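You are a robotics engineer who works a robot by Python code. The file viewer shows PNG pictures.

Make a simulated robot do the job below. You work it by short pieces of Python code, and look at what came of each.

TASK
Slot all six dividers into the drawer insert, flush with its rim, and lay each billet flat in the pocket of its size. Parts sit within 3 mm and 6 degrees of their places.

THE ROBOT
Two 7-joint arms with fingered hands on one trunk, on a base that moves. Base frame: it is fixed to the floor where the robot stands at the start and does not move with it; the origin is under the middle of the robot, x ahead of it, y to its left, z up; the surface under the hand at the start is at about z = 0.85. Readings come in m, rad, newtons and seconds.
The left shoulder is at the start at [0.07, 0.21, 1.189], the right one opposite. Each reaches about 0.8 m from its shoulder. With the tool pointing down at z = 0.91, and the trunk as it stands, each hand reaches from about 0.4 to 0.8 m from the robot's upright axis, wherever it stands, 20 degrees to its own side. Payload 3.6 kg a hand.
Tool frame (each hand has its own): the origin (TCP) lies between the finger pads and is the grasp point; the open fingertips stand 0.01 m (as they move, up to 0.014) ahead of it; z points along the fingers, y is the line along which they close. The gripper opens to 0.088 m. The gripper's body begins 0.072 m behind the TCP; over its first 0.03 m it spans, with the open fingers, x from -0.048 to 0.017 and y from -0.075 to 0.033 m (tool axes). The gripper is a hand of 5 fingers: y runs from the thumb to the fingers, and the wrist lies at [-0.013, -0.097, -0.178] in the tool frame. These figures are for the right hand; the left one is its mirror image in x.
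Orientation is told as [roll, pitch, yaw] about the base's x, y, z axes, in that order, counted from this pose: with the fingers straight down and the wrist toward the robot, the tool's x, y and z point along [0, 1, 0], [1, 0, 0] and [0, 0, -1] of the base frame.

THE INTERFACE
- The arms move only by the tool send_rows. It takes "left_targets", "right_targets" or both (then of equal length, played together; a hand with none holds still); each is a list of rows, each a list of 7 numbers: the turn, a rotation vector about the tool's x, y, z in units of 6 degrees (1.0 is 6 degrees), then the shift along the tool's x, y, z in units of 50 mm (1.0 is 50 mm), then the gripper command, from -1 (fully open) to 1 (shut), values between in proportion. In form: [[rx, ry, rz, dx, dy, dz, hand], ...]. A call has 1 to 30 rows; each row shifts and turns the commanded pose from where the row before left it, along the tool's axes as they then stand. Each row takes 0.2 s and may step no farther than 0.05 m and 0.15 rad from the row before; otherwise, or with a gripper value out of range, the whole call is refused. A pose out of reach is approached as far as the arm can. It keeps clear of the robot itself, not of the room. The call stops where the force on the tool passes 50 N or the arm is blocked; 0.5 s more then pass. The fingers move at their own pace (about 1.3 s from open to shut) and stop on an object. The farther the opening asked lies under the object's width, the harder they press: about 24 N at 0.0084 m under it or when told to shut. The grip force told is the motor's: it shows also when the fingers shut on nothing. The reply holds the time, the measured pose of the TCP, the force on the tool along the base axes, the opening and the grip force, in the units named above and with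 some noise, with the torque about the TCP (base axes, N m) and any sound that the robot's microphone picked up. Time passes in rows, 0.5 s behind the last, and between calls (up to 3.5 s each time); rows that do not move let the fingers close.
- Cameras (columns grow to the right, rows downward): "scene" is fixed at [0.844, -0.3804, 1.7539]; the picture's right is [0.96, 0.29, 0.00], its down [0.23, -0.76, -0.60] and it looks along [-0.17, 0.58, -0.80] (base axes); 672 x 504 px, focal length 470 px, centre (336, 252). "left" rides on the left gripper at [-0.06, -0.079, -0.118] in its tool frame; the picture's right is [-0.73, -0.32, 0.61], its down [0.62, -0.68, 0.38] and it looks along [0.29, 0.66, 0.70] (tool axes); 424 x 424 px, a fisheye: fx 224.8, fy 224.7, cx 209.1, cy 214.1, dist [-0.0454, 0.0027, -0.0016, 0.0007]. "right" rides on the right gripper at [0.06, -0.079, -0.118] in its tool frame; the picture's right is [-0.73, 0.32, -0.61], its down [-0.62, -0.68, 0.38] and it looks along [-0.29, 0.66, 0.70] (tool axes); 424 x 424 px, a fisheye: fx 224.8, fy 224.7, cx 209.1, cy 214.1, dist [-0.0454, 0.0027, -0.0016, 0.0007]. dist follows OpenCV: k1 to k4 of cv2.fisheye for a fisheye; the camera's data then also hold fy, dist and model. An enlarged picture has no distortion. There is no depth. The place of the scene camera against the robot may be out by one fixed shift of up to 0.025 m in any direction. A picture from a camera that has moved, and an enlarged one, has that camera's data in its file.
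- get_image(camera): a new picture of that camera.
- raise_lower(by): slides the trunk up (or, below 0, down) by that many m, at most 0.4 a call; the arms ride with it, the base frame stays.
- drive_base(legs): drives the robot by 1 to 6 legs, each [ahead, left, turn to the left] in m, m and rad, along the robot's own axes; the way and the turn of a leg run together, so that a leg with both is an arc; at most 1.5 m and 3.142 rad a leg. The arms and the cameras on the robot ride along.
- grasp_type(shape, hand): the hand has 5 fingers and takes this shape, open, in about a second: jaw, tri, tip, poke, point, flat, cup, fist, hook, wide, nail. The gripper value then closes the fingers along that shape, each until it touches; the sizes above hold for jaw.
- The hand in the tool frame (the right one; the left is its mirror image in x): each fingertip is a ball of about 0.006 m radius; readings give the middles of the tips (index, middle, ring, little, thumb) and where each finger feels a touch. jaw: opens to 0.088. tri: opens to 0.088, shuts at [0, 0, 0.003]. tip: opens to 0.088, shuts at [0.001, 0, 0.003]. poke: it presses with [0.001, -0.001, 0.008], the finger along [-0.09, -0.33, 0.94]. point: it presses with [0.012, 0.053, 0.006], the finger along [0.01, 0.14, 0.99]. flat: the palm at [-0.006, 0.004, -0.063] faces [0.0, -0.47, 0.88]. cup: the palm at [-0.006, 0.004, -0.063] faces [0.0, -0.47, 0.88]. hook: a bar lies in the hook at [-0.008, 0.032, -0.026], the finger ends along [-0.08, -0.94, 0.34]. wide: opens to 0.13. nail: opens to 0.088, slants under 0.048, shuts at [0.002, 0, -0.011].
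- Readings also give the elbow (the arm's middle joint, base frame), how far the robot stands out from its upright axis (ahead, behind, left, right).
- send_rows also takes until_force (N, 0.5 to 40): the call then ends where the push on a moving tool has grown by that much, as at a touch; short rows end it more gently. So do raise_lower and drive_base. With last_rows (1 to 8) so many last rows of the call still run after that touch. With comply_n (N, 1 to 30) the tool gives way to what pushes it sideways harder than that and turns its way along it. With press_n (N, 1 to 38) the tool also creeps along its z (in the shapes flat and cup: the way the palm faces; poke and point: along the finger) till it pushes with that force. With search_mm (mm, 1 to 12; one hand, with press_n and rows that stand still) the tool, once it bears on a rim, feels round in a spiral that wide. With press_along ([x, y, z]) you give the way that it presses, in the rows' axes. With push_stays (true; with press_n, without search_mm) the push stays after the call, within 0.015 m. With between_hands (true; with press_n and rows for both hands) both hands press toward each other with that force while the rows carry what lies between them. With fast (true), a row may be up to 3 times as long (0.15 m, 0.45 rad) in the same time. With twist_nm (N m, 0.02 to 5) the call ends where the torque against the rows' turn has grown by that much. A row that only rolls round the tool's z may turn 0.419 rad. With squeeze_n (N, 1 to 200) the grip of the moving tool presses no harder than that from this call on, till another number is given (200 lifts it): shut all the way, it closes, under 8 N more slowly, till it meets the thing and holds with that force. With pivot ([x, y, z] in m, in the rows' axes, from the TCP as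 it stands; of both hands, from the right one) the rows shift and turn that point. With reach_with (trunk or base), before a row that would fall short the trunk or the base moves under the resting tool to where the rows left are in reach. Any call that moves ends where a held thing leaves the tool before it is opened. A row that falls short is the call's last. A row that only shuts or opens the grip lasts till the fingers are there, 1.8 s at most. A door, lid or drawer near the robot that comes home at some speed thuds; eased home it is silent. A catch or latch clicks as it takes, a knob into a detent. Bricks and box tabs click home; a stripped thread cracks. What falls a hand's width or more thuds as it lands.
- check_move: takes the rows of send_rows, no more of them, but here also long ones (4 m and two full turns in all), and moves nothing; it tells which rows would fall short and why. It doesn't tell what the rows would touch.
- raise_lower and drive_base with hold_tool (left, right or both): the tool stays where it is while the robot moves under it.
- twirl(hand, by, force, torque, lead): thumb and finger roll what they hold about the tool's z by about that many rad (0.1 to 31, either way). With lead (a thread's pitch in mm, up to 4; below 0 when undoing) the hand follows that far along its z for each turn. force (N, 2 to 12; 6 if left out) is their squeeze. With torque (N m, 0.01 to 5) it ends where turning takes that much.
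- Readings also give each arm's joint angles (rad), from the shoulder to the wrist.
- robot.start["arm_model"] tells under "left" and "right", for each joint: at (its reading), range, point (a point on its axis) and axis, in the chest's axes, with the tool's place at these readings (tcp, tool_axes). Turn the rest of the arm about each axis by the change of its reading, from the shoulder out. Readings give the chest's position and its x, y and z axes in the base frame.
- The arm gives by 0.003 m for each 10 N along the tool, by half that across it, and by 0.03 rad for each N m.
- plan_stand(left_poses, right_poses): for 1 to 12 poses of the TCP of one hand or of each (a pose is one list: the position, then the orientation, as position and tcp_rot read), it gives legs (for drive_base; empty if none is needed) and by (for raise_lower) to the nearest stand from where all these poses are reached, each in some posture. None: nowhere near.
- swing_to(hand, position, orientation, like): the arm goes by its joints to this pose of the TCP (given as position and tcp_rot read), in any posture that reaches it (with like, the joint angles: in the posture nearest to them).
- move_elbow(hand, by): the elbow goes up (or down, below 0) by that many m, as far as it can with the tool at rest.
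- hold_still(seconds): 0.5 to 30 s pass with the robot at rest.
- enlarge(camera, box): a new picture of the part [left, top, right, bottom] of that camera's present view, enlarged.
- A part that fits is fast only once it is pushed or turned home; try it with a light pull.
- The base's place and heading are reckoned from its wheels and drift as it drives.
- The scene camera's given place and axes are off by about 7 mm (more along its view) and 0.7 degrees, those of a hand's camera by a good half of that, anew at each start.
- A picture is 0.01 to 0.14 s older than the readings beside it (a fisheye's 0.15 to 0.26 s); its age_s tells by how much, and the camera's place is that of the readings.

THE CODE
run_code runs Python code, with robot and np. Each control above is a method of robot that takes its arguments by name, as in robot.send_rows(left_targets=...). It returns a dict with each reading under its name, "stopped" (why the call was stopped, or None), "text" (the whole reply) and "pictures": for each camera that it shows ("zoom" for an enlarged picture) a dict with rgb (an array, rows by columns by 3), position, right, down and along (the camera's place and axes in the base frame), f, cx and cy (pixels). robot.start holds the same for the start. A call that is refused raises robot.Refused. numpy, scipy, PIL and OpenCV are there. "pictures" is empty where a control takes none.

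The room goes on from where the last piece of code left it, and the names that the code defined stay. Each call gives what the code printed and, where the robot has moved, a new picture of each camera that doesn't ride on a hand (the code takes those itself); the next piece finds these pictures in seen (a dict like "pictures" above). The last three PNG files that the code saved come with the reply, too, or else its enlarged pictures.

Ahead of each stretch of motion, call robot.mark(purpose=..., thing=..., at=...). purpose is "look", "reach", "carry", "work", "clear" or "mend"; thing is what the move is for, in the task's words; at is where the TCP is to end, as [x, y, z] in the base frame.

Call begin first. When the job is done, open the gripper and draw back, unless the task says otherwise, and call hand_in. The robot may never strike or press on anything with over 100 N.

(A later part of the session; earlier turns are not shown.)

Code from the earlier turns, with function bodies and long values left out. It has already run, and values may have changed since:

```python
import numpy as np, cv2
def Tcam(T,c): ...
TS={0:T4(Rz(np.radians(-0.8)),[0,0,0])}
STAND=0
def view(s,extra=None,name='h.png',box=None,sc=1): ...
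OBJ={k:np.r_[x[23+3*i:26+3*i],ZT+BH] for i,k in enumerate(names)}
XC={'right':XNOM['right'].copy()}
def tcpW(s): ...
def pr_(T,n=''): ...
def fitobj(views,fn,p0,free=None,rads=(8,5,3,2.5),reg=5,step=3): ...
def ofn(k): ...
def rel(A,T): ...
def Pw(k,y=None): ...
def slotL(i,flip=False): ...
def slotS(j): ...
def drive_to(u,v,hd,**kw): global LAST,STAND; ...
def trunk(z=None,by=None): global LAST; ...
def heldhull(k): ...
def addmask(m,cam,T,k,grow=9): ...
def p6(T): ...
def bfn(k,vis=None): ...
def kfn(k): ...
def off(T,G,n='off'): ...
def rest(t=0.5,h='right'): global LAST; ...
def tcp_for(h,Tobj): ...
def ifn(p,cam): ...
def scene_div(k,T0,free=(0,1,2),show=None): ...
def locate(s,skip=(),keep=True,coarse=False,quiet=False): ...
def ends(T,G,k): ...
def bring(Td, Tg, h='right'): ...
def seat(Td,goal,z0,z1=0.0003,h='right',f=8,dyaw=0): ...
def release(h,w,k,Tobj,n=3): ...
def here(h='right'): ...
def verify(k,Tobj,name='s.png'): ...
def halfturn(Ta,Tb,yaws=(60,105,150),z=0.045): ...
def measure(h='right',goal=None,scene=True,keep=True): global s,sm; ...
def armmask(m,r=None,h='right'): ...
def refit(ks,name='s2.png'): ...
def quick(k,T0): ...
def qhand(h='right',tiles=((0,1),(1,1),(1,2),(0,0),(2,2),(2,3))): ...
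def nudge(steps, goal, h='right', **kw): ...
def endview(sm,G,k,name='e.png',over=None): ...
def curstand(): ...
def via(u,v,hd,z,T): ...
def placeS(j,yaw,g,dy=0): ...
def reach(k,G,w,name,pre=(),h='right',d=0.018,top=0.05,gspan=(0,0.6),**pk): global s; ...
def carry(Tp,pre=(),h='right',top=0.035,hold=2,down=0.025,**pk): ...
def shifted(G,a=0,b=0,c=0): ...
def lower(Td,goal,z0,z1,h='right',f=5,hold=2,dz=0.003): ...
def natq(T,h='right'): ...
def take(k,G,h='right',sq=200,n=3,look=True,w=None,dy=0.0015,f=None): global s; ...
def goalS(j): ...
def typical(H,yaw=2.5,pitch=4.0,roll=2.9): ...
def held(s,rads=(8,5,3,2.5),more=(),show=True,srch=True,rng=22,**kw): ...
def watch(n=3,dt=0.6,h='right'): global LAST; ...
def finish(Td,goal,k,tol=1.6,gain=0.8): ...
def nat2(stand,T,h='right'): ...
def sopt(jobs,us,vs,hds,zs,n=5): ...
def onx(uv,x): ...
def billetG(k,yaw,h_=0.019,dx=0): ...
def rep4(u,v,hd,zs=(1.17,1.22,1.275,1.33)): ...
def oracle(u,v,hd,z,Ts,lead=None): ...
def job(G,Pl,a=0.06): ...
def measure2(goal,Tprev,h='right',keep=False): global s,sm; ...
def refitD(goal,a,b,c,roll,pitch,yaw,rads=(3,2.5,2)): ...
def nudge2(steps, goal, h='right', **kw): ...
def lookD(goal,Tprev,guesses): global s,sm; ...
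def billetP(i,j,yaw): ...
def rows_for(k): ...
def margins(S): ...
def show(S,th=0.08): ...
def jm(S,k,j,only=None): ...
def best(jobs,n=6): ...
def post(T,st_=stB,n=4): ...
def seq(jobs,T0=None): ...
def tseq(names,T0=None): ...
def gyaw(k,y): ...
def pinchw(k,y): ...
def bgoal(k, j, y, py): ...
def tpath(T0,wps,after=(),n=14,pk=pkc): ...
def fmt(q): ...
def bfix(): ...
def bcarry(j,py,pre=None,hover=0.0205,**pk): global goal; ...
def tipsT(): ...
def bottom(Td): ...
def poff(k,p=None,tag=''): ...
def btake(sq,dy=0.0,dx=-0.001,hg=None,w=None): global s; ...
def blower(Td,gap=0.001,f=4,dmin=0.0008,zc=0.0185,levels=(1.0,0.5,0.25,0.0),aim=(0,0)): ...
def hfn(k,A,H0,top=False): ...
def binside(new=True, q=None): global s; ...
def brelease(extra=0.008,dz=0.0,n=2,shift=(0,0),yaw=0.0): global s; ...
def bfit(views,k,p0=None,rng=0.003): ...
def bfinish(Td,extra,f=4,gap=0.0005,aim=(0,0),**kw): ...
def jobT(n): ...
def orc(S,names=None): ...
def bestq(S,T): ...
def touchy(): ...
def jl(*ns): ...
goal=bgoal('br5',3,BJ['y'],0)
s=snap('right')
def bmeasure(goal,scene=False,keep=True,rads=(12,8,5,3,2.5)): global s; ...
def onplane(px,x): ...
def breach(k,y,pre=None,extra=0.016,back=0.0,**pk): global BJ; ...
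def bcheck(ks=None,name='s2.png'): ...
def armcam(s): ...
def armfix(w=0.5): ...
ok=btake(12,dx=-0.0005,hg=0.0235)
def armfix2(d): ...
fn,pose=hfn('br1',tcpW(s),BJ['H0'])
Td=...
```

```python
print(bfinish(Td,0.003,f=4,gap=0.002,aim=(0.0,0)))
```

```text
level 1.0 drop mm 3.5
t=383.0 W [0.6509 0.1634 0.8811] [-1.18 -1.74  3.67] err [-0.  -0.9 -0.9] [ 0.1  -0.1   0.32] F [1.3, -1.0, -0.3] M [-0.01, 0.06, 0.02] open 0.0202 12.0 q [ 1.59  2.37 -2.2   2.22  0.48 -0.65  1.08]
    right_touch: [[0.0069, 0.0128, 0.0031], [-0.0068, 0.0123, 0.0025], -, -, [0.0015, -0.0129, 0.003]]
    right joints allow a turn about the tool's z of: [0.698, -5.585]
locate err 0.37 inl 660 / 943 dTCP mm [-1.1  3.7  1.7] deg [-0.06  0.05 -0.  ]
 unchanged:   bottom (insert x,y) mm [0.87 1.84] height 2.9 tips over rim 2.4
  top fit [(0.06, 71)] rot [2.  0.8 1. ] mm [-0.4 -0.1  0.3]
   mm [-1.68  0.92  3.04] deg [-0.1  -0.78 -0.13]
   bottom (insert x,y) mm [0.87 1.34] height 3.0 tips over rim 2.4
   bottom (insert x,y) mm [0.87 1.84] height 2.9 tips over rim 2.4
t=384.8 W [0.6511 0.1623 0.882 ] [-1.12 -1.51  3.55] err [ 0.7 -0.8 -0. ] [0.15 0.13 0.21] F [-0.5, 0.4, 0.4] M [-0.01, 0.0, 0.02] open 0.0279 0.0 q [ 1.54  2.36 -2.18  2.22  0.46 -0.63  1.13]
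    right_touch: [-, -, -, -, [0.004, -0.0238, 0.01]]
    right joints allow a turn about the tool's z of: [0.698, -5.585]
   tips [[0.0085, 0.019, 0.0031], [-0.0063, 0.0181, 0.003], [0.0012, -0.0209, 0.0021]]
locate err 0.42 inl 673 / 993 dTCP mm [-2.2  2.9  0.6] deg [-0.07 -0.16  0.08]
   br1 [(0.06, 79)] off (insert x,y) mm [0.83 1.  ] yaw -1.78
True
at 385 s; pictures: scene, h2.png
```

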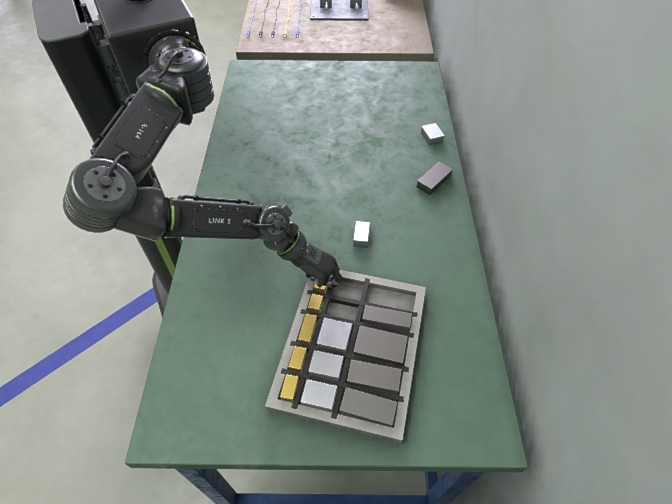

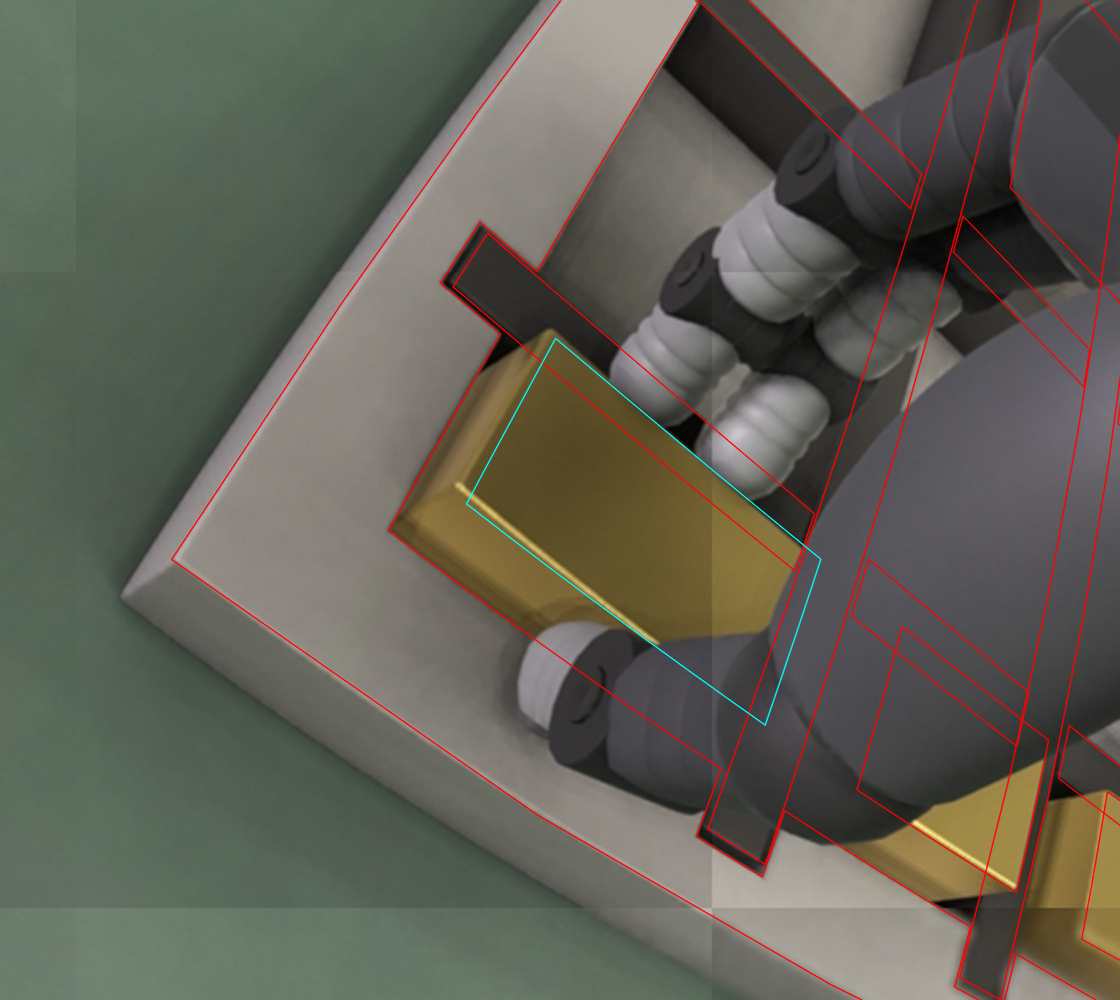

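```python
print(pinchw('al2',35)); print(breach('al2',35,back=0.003,extra=0.013)); bcheck(['br1','br5']);
```

```text
0.045031618215604106
t=390.6 W [0.7955 0.7558 0.8899] [-0.28 -0.2  34.78] err [-0.6 -0.1 -1.1] [-0.12 -0.32  0.14] F [-0.7, 0.4, -0.6] M [0.01, 0.03, -0.05] open 0.0565 0.0 q [ 1.43  0.4  -1.89  0.93  1.12 -0.74  1.  ]
    right joints allow a turn about the tool's z of: [0.698, -0.349]
   tips [[0.0081, 0.0342, 0.0034], [-0.0067, 0.0354, 0.0032], [-0.0208, -0.0064, -0.0473], [-0.0309, -0.0067, -0.0518], [-0.0002, -0.0349, 0.0018]]
locate err 0.3 inl 196 / 250 dTCP mm [-0.8  7.3  1.9] deg [-0.05  0.81  0.16]
cam [0.7946 0.7631 0.8918] [ 0.15  0.5  34.94]
goal [0.7961 0.7559 0.873 ] [ 0.    0.   34.63]
object moved [-0.    0.   -0.02  0.  ] [(0.19, 235)]
True
insert shift [-0.09  0.06  0.    0.  ] [(0.15, 2045)]
   br1 [(0.34, 155)] off (insert x,y) mm [-0.17  1.59] yaw -1.34
   br5 [(0.47, 137)] off (insert x,y) mm [0.05 0.13] yaw 0.68
at 391 s; pictures: scene, h.png, s2.png
```

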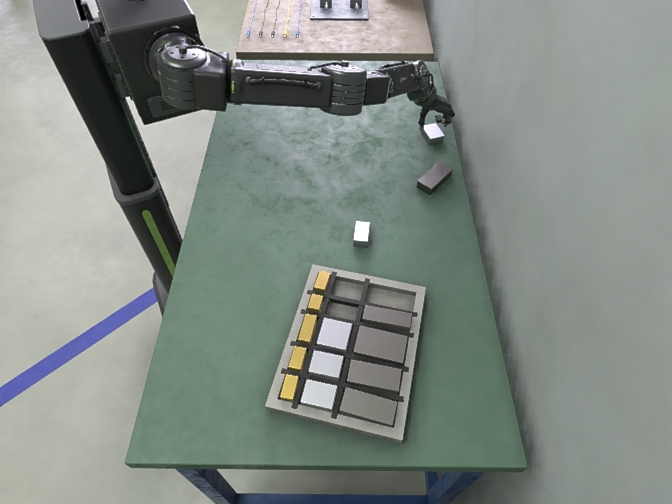

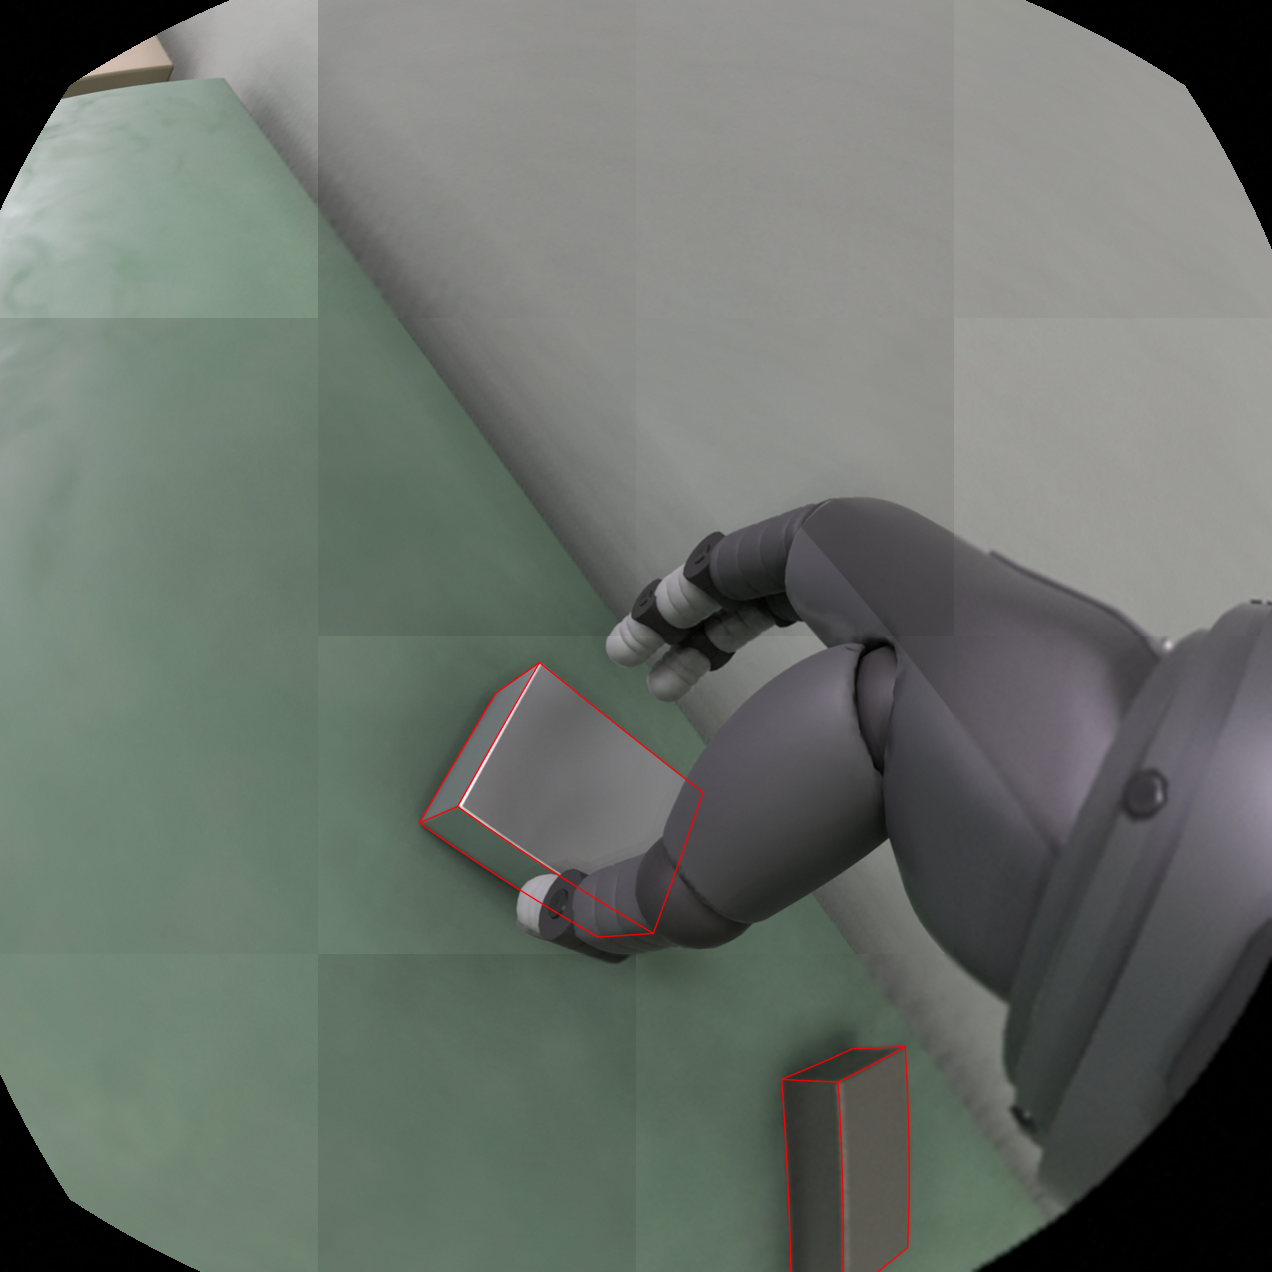

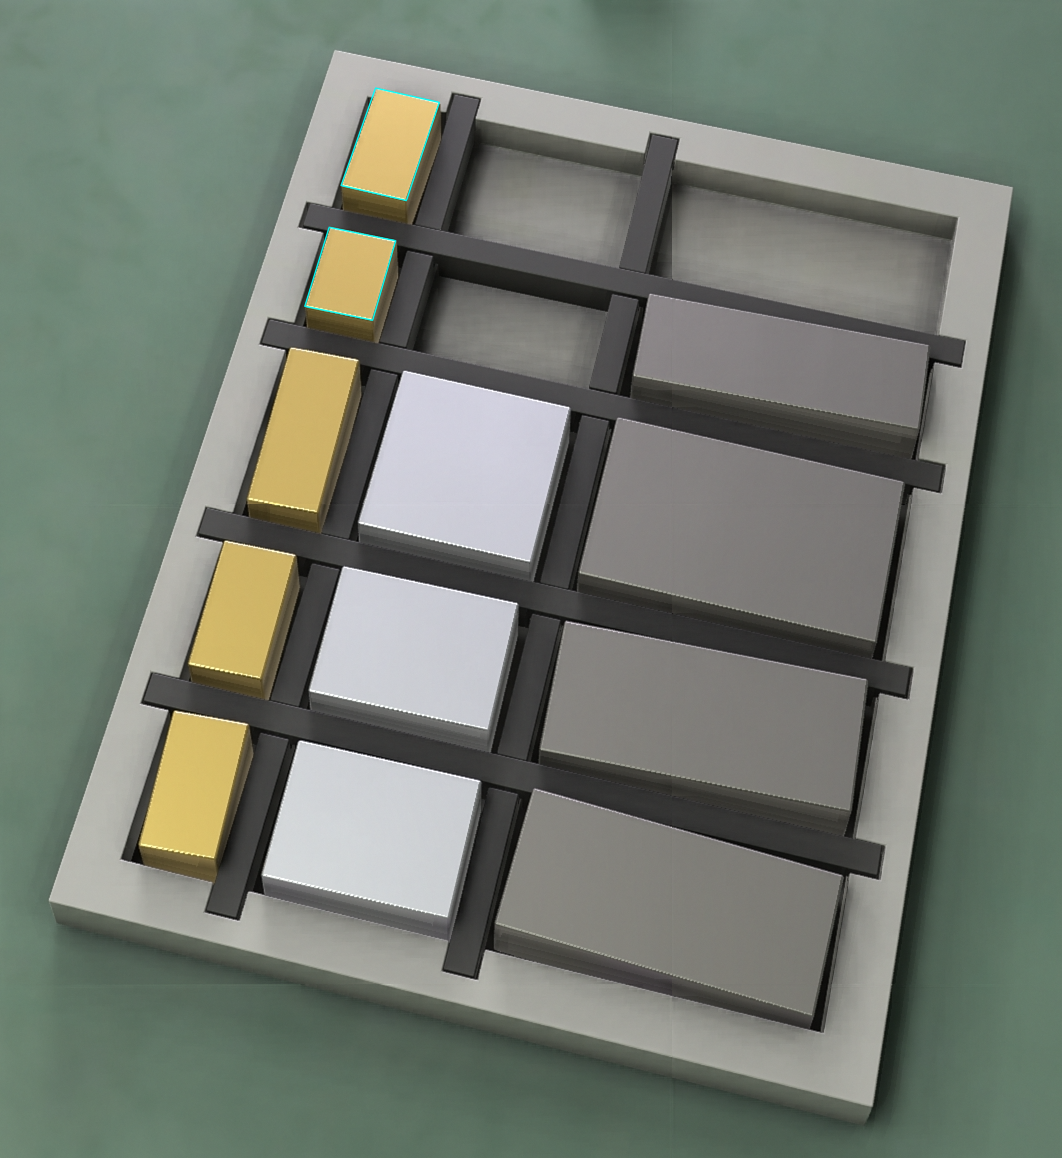

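```python
ok=btake(12,dx=-0.0005,hg=0.0235); print(ok, touchy())
if ok: armfix2((-0.8,7.3,1.6))
```

```text
t=391.8 W [0.8003 0.7479 0.8721] [-0.56 -0.54 34.78] err [-0.4 -1.3 -0.5] [-0.32 -0.27  0.46] F [0.1, -0.7, -0.3] M [0.0, 0.03, 0.02] open 0.0565 0.1 q [ 1.4   0.4  -1.89  0.9   1.09 -0.7   1.  ]
    right joints allow a turn about the tool's z of: [0.698, -0.349]
t=393.7 W [0.8002 0.7478 0.872 ] [-0.56 -0.54 34.78] err [-0.5 -1.3 -0.6] [-0.32 -0.27  0.46] F [-0.2, -0.5, -0.4] M [0.01, 0.02, -0.02] open 0.0378 12.1 q [ 1.4   0.41 -1.89  0.9   1.09 -0.7   1.  ]
    right_touch: [[0.0076, 0.0221, 0.0042], [-0.0072, 0.0223, 0.0033], -, -, [0.0006, -0.0232, 0.0026]]
    right joints allow a turn about the tool's z of: [0.698, -0.349]
   tips [[0.0074, 0.0257, 0.004], [-0.0072, 0.0264, 0.003], [-0.0208, -0.0061, -0.0531], [-0.0298, -0.0065, -0.057], [0.0001, -0.0269, 0.0024]]
locate err 0.14 inl 104 / 106 dTCP mm [-3.8 10.7  6.7] deg [0.78 1.6  0.07]
cam [0.7964 0.7586 0.8788] [ 0.99  0.32 34.84]
goal [0.7992 0.7563 0.8735] [ 0.    0.   34.62]
on table [(0.39, 198)] moved [ 1.08  1.93 -0.01  0.  ] in hand [-2.1  3.1  4. ] | free fit [(0.08, 267)] rot [0.6 3.  0. ] mm [ 0.9 -1.6 -2.4]
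True 5.0000000000001324e-05
cam [0.7994 0.7551 0.8736] [-0.56 -0.54 34.78]
on table [(0.4, 321)] moved [ 0. -0.  0.  0.] in hand [ 0.1  0.4 -1.1] | free fit [(0.1, 320)] rot [-0.6 -0.2 -0.1] mm [ 0.  -0.  -0.1]
touch y 0.1
at 394 s; pictures: scene, h.png
```

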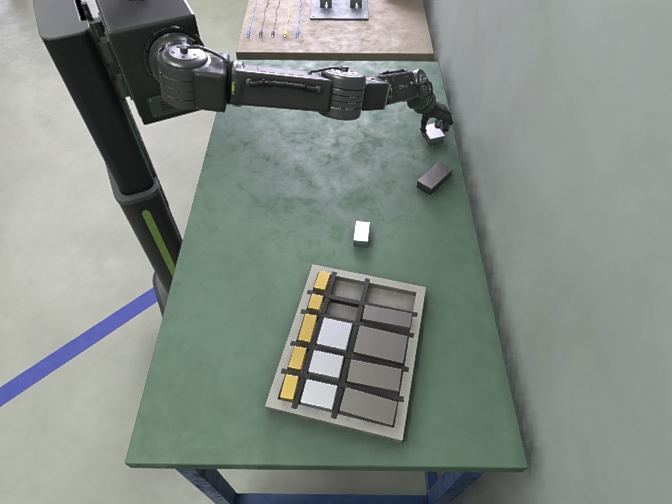

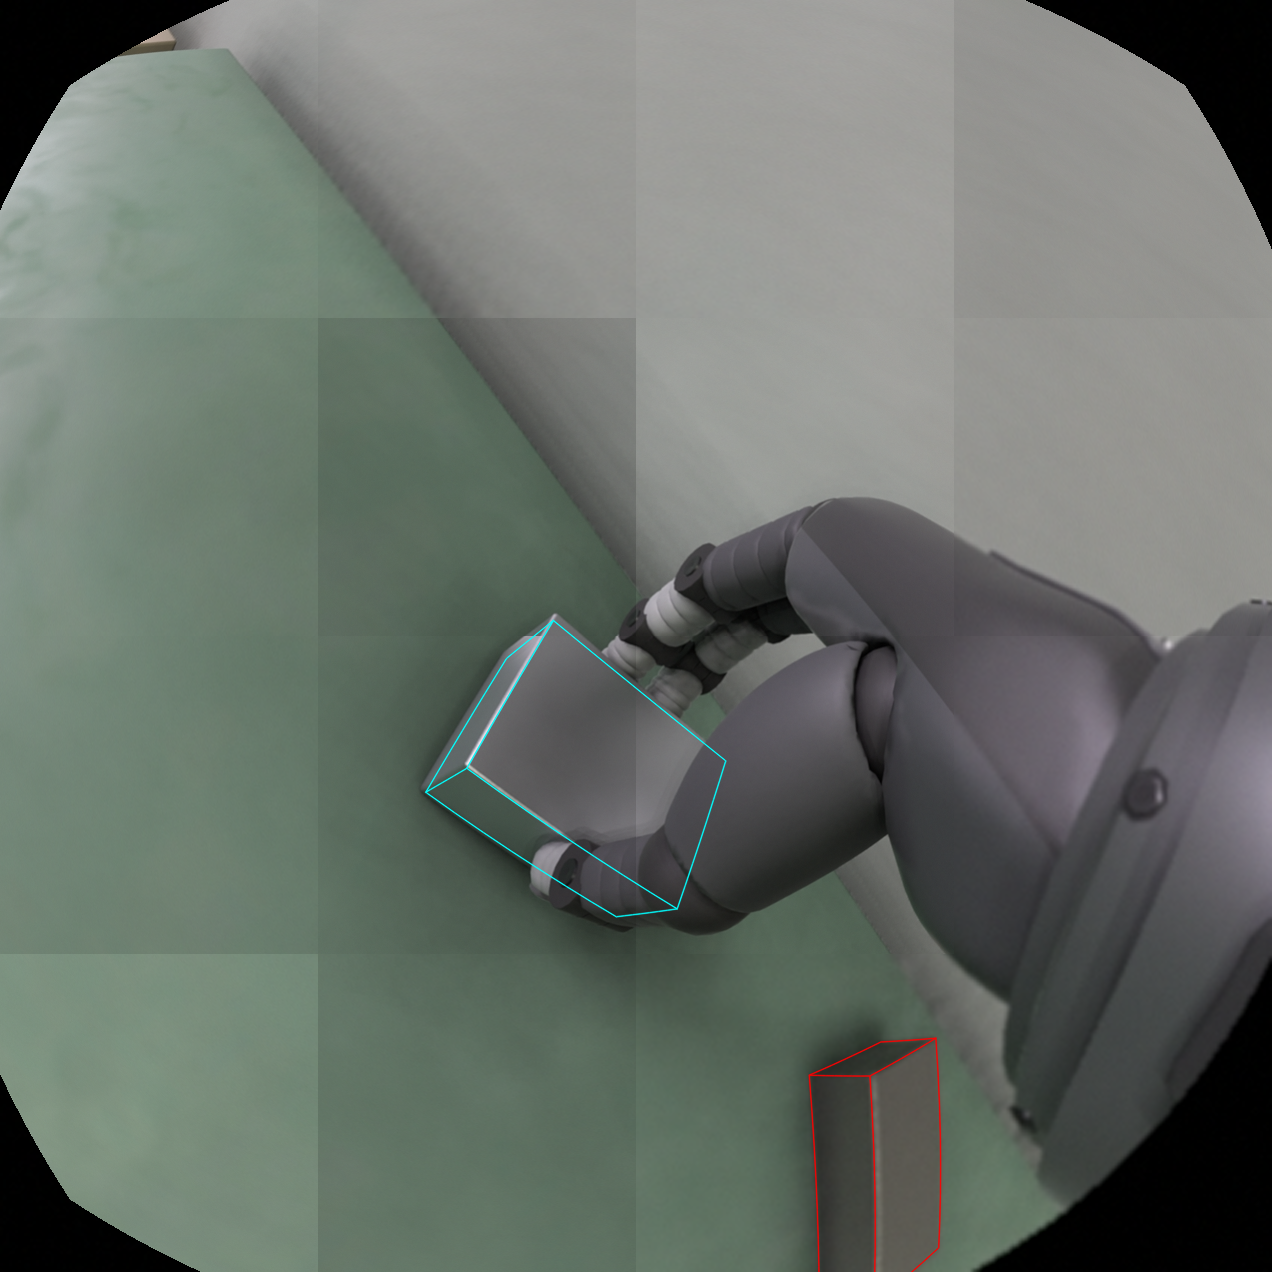

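```python
if bcarry(4,90): Td=bmeasure(goal); b=bottom(Td)
```

```text
rows 23
t=399.6 W [0.7089 0.1668 0.8986] [-0.88 -0.42 93.74] err [-0.3 -0.4 -0.7] [-0.1  -0.32  0.21] F [-1.1, 0.2, -2.3] M [0.01, 0.0, -0.02] open 0.0381 11.9 q [ 1.83  2.01 -2.15  1.46  2.2  -1.17 -1.67]
    right_touch: [[0.0082, 0.0219, 0.0041], [-0.0074, 0.0213, 0.0026], -, -, [-0.0004, -0.023, 0.002]]
    right joints allow a turn about the tool's z of: [1.047, -0.524]
locate err 0.64 inl 953 / 1766 dTCP mm [-1.3  1.3  1.9] deg [ 0.17 -0.07 -0.11]
  5dof [(0.15, 209)] rot [ 0.  -0.4 -0.7] mm [-0.2 -0.4  0. ]
  6dof [(0.08, 312)] rot [ 0.6 -0.1 -0.6] mm [-0.4 -0.2  0.4]
hand cam mm [ 1.26 -0.67 21.48] deg [0.22 0.69 0.75]
cam [0.7076 0.1681 0.9005] [-0.96 -0.59 93.63]
   bottom (insert x,y) mm [-0.96  0.58] height 21.5 tips over rim 19.5
at 400 s; pictures: scene, h.png
```

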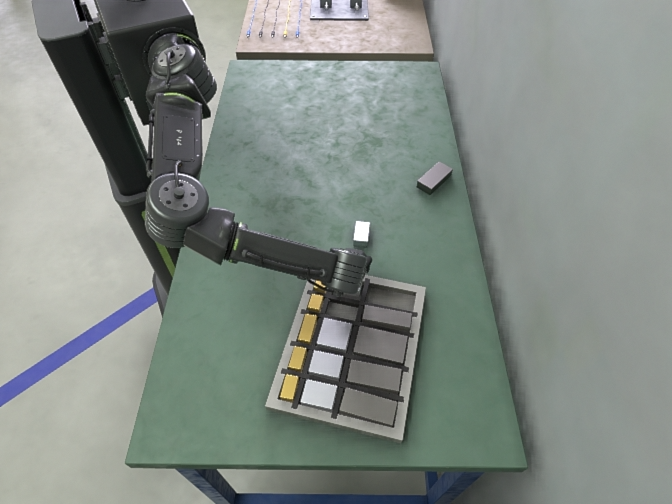

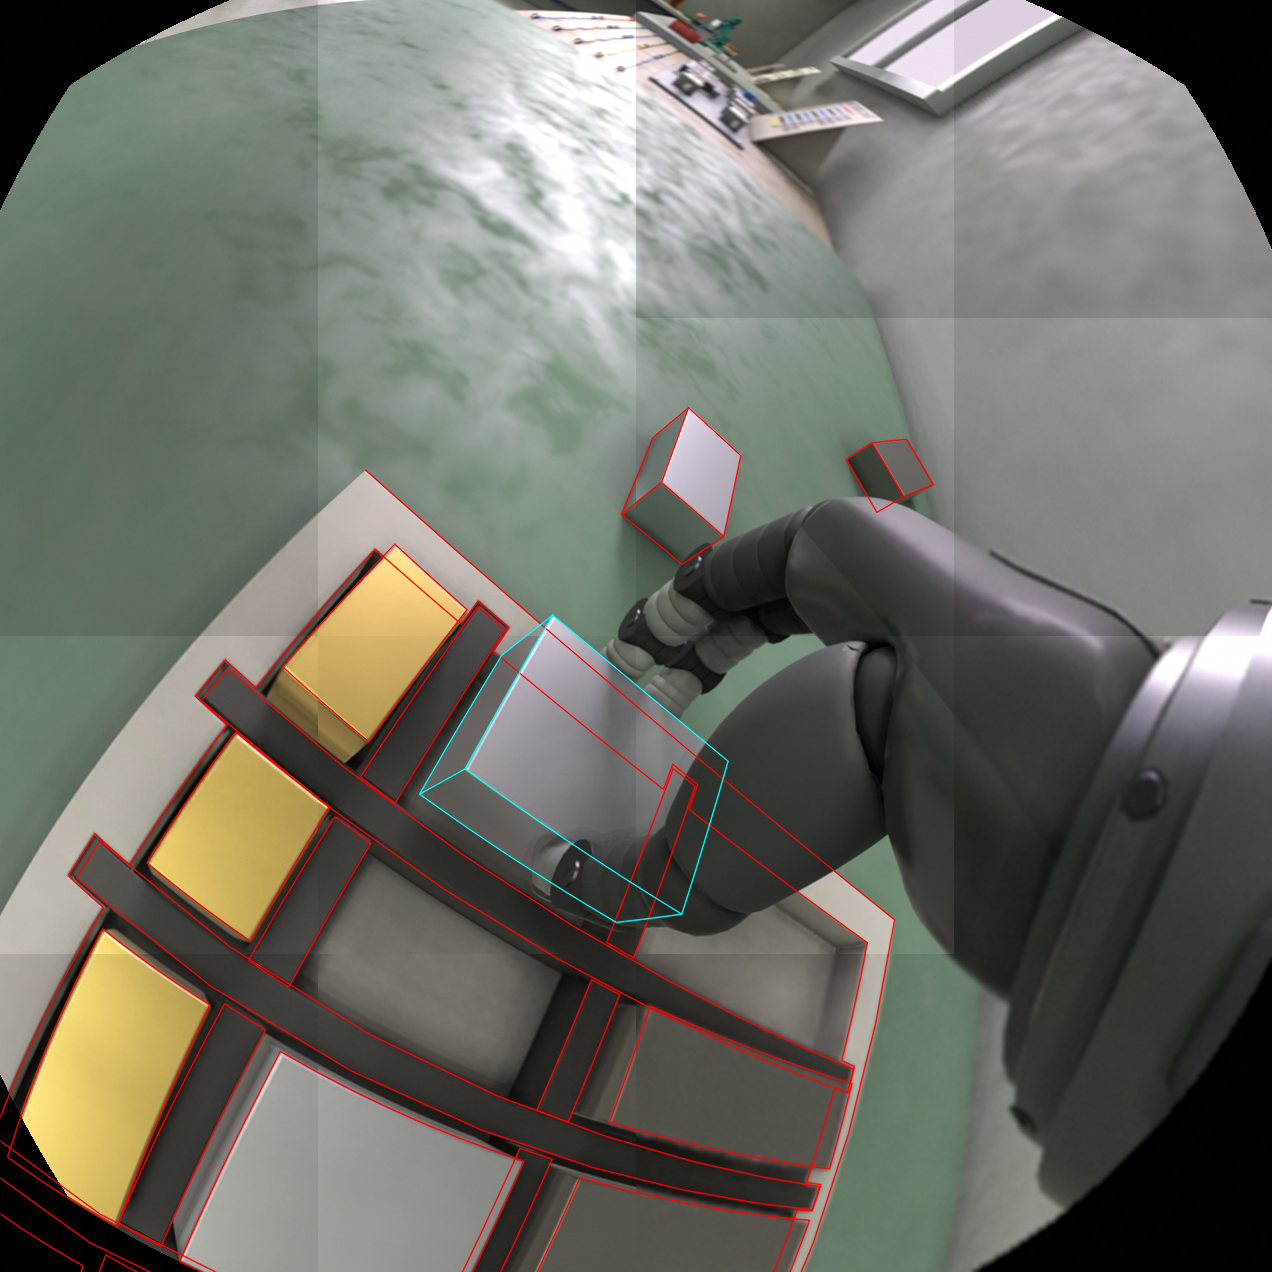

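```python
print(bfinish(Td,0.003,f=4,gap=0.0015,aim=(0.0,0.0003)))
```

```text
level 1.0 drop mm 4.3
t=401.1 W [0.7106 0.1663 0.8806] [-0.19 -0.88 93.22] err [ 0.2 -0.6 -1.5] [ 0.14 -0.31  0.45] F [-0.1, -0.3, -1.7] M [0.01, -0.01, 0.01] open 0.0379 11.9 q [ 1.86  1.98 -2.24  1.41  2.24 -1.14 -1.71]
    right_touch: [[0.0086, 0.0221, 0.0049], [-0.0069, 0.0219, 0.0028], -, -, [-0.0009, -0.0235, 0.0028]]
    right joints allow a turn about the tool's z of: [1.047, -0.524]
locate err 0.71 inl 889 / 1809 dTCP mm [-1.5  2.5  3.5] deg [ 0.11 -0.1  -0.13]
 unchanged:   bottom (insert x,y) mm [0.34 1.35] height 5.1 tips over rim 3.4
  top fit [(0.06, 141)] rot [ 0.3 -0.3 -1. ] mm [-0.3 -0.3  0.1]
   mm [-0.31 -1.28  5.19] deg [-0.18  0.03  0.54]
   bottom (insert x,y) mm [0.32 1.35] height 5.2 tips over rim 3.4
   bottom (insert x,y) mm [0.34 1.35] height 5.1 tips over rim 3.4
t=403.2 W [0.7104 0.1655 0.8808] [-0.19 -0.82 93.22] err [ 0.2 -0.7 -0.7] [ 0.08 -0.31  0.45] F [-0.6, 0.2, -0.5] M [0.0, -0.01, 0.02] open 0.0488 0.0 q [ 1.86  1.98 -2.24  1.41  2.24 -1.14 -1.72]
    right joints allow a turn about the tool's z of: [1.047, -0.524]
   tips [[0.0066, 0.0302, 0.0034], [-0.0068, 0.0302, 0.0045], [0.0003, -0.0305, 0.0023]]
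locate err 0.73 inl 880 / 1814 dTCP mm [-1.5  2.4  1.8] deg [ 0.14 -0.09 -0.12]
   al2 [(0.06, 143)] off (insert x,y) mm [0.87 0.34] yaw 1.71
True
at 403 s; pictures: scene, h2.png
```

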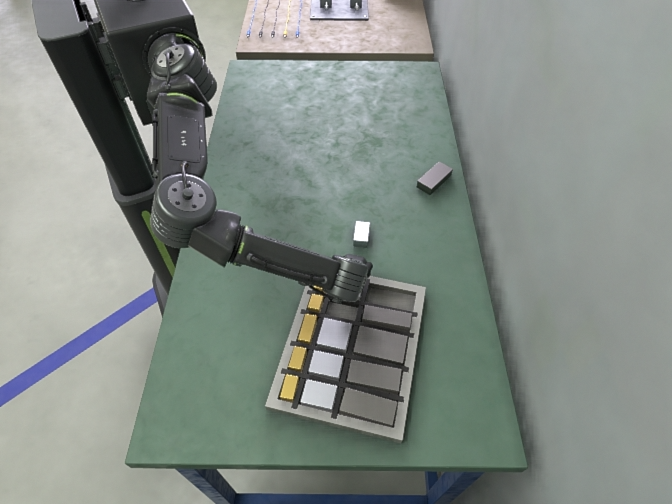

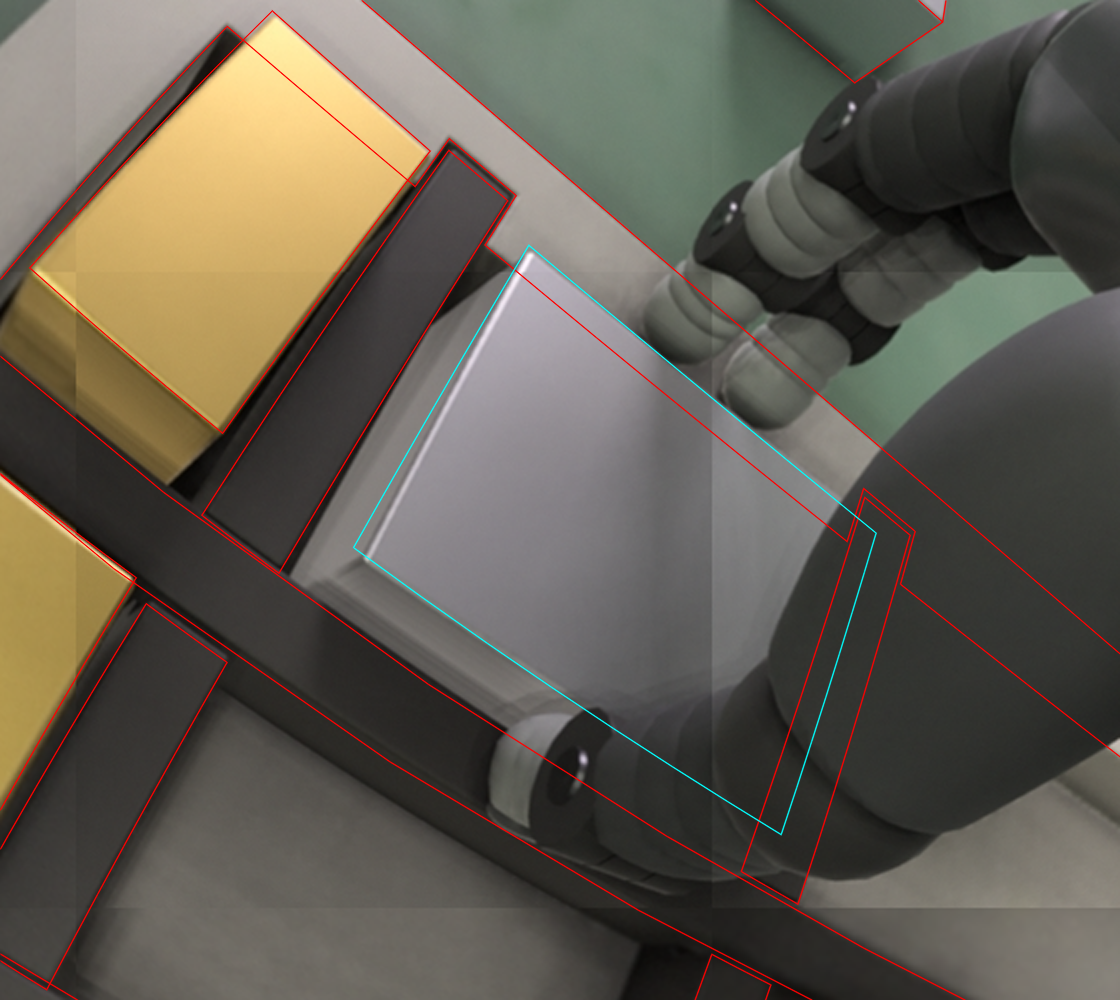

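```python
print(pinchw('al5',100)); print(breach('al5',100)); bcheck(['al2','br1','br5','st2']);
```

```text
0.060257833315252946
t=405.8 W [0.6962 0.3326 0.8911] [-0.02  0.21 99.98] err [-1.3  0.8  0.1] [-0.2  -0.05  0.39] F [-0.2, -0.3, 0.1] M [0.0, 0.03, -0.01] open 0.078 0.1 q [ 1.71  1.73 -2.18  1.76  2.16 -0.84 -1.35]
    right joints allow a turn about the tool's z of: [0.524, -1.396]
   tips [[0.0078, 0.0444, 0.0037], [-0.0072, 0.0437, 0.0039], [-0.0213, -0.006, -0.0471], [-0.0308, -0.0066, -0.0518], [0.0, -0.0452, 0.0034]]
locate err 0.19 inl 187 / 217 dTCP mm [-0.8  3.2  1.3] deg [-0.21  0.93 -0.36]
cam [0.6954 0.3358 0.8924] [ 0.93  0.25 99.62]
goal [0.6975 0.3318 0.873 ] [ 0.    0.   99.59]
object moved [ 0.01  0.02 -0.14  0.  ] [(0.26, 246)]
True
insert shift [-0.09  0.06  0.    0.  ] [(0.16, 1992)]
   al2 [(0.24, 252)] off (insert x,y) mm [0.75 0.45] yaw 1.67
   br1 [(0.38, 155)] off (insert x,y) mm [-0.17  1.61] yaw -1.37
   br5 [(0.47, 137)] off (insert x,y) mm [0.06 0.13] yaw 0.78
   st2 [(0.2, 352)] off (insert x,y) mm [0.74 2.14] yaw 1.88
at 406 s; pictures: scene, h.png, s2.png
```

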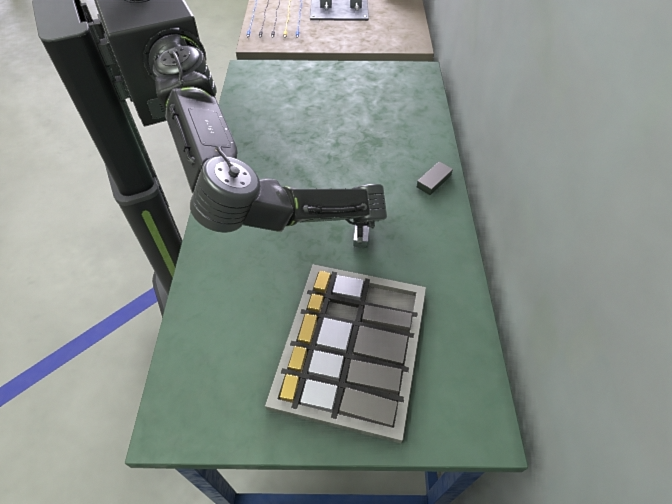

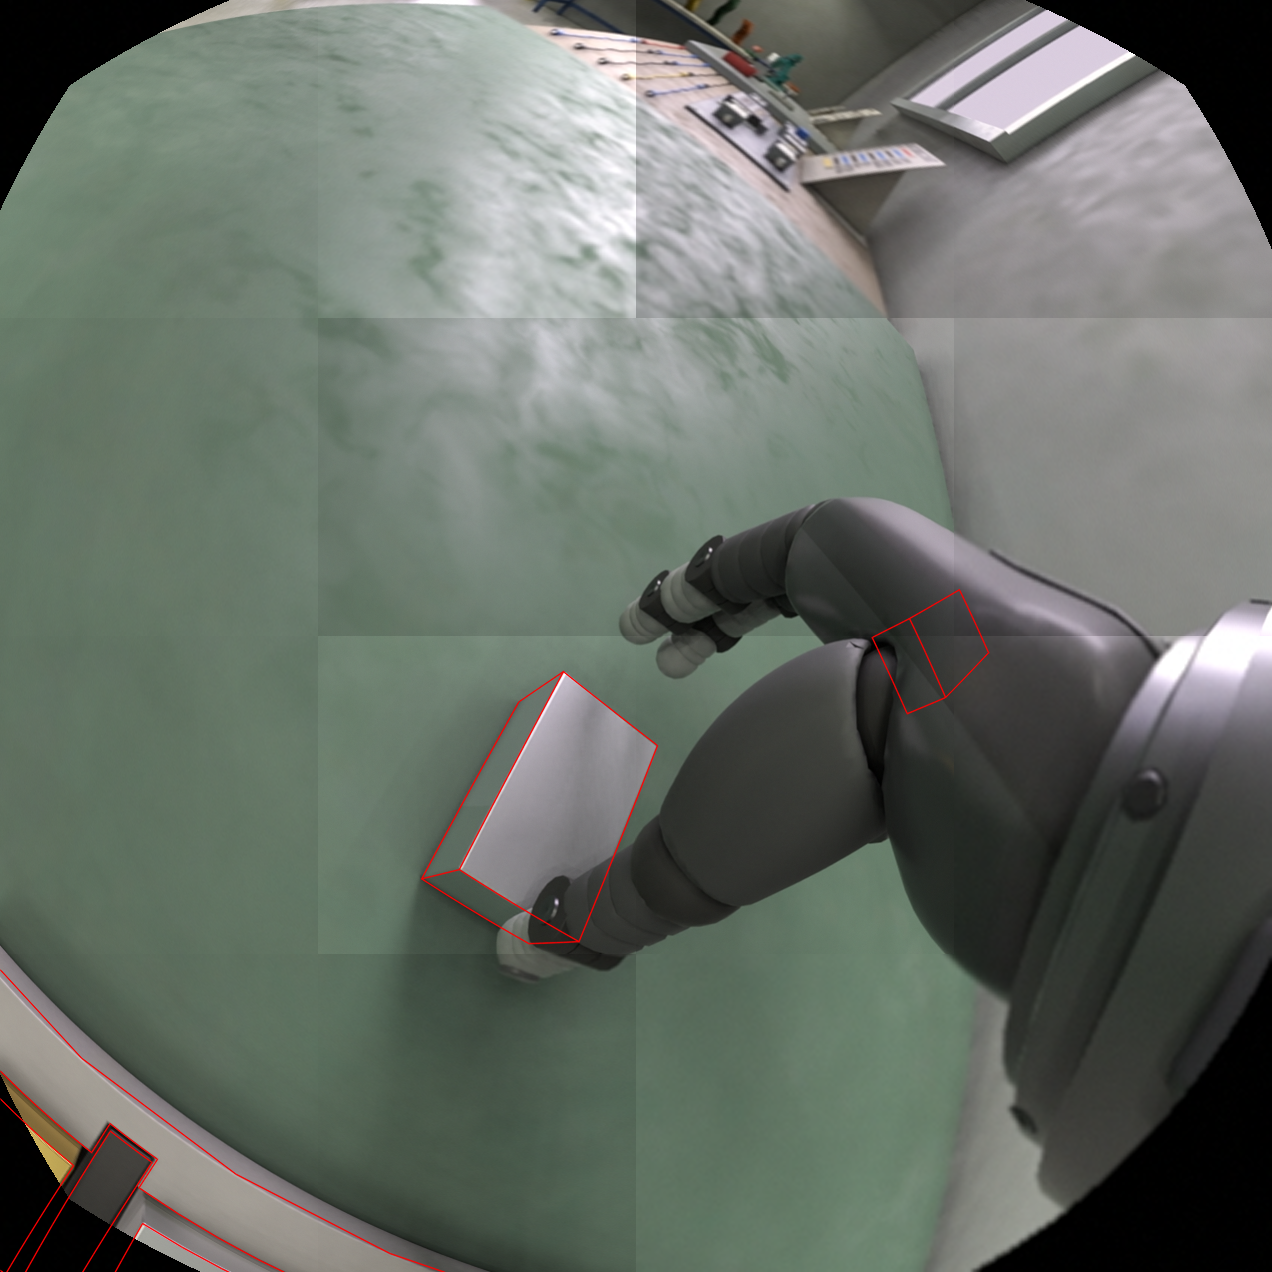

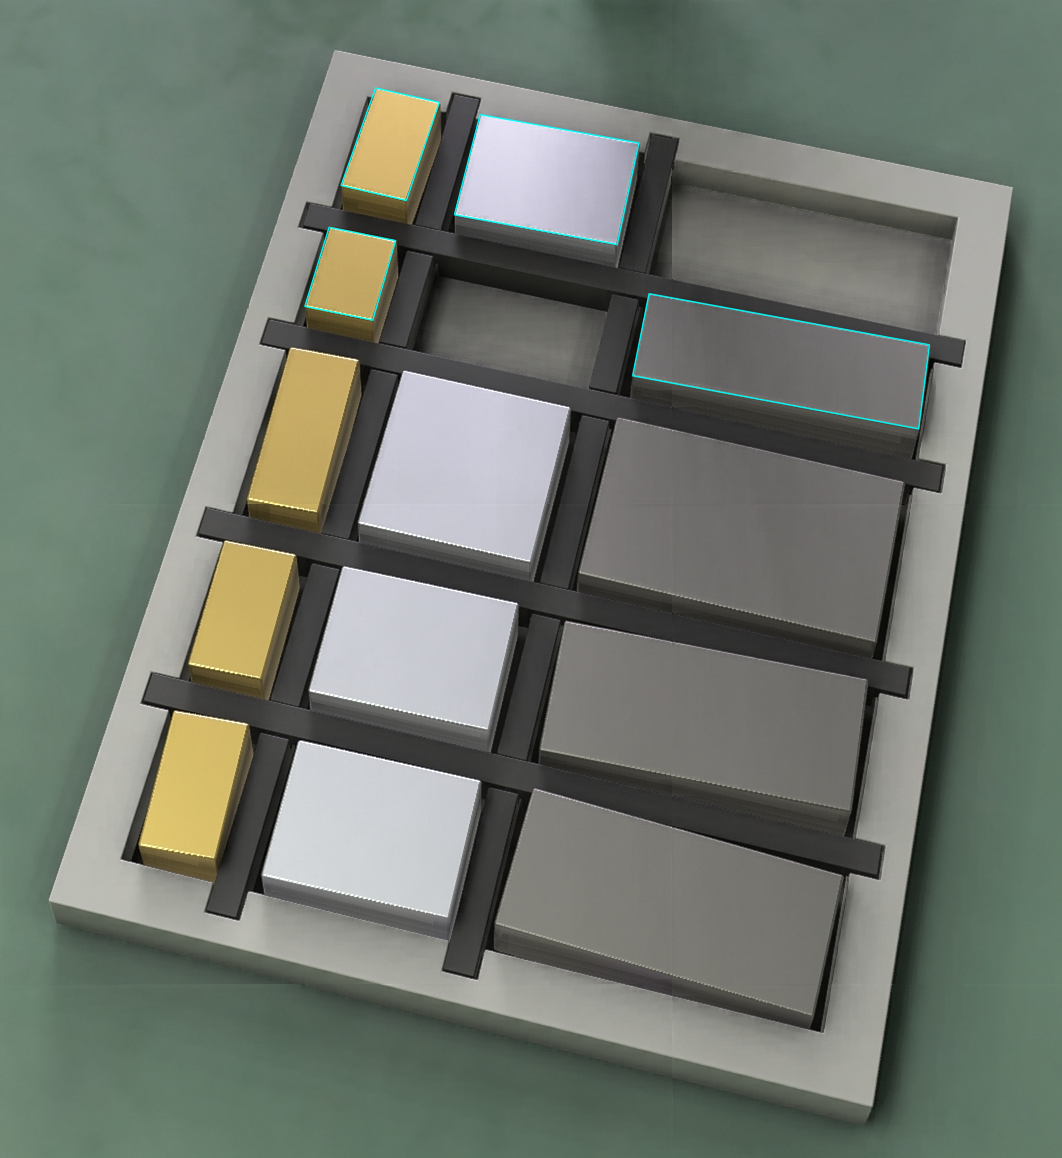

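```python
def setcam(d):
    A=(TS[STAND]@s['tcp']).copy(); A[:3,3]+=np.array(d)*1e-3; s['cam']=Tcam(A@XC['right'],s['rep'])
setcam((-0.8,3.2,1.4))
ok=btake(12,dx=-0.0002,hg=0.0235); print(ok, touchy())
if ok: armfix2((-0.8,3.2,1.4))
```

```text
t=407.1 W [0.7005 0.3282 0.8711] [ 0.21 -0.31 99.46] err [ 0.3  0.2 -0.8] [0.07 0.2  0.08] F [-0.7, 0.1, 0.2] M [0.0, 0.01, -0.01] open 0.078 0.0 q [ 1.7   1.69 -2.24  1.7   2.25 -0.79 -1.44]
    right joints allow a turn about the tool's z of: [0.524, -1.571]
t=409.2 W [0.7005 0.3282 0.8706] [ 0.21 -0.19 99.46] err [ 0.3  0.2 -1.3] [-0.05  0.18  0.08] F [0.7, 0.3, -0.2] M [-0.01, 0.01, 0.04] open 0.0538 13.0 q [ 1.7   1.69 -2.24  1.7   2.25 -0.78 -1.44]
    right_touch: [[0.007, 0.0292, 0.0028], [-0.0073, 0.0286, 0.0031], -, -, [-0.0003, -0.0315, 0.0038]]
    right joints allow a turn about the tool's z of: [0.524, -1.571]
   tips [[0.0078, 0.0327, 0.0031], [-0.0065, 0.0322, 0.0032], [-0.0198, -0.0058, -0.0526], [-0.0304, -0.0067, -0.0569], [0.0011, -0.035, 0.0028]]
numpy/_core/fromnumeric.py:3860: RuntimeWarning: Mean of empty slice.
  return _methods._mean(a, axis=axis, dtype=dtype,
numpy/_core/_methods.py:144: RuntimeWarning: invalid value encountered in scalar divide
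  ret = ret.dtype.type(ret / rcount)
locate err 0.02 inl 66 / 66 dTCP mm [-21.6  -9.4 -24.5] deg [-0.34  5.98 -1.37]
cam [0.6789 0.3188 0.8462] [ 6.17 -0.77 98.04]
goal [0.698  0.3319 0.8735] [ 0.    0.   99.78]
on table [(0.86, 20)] moved [ -5.91 -11.63  31.75   0.  ] in hand [-10.   -0.  -29.8] | free fit [(0.35, 62)] rot [-12.2   5.  -14.9] mm [ 0.2  1.7 -1. ]
True -0.000749999999999999
cam [0.6997 0.3314 0.872 ] [ 0.21 -0.19 99.46]
on table [(0.62, 266)] moved [-0. -0.  0.  0.] in hand [ 1.3 -0.7 -2.7] | free fit [(0.13, 269)] rot [-0.1 -0.4  0.5] mm [-1.5  1.5  4.4]
touch y -0.7
at 409 s; pictures: scene, h.png
```

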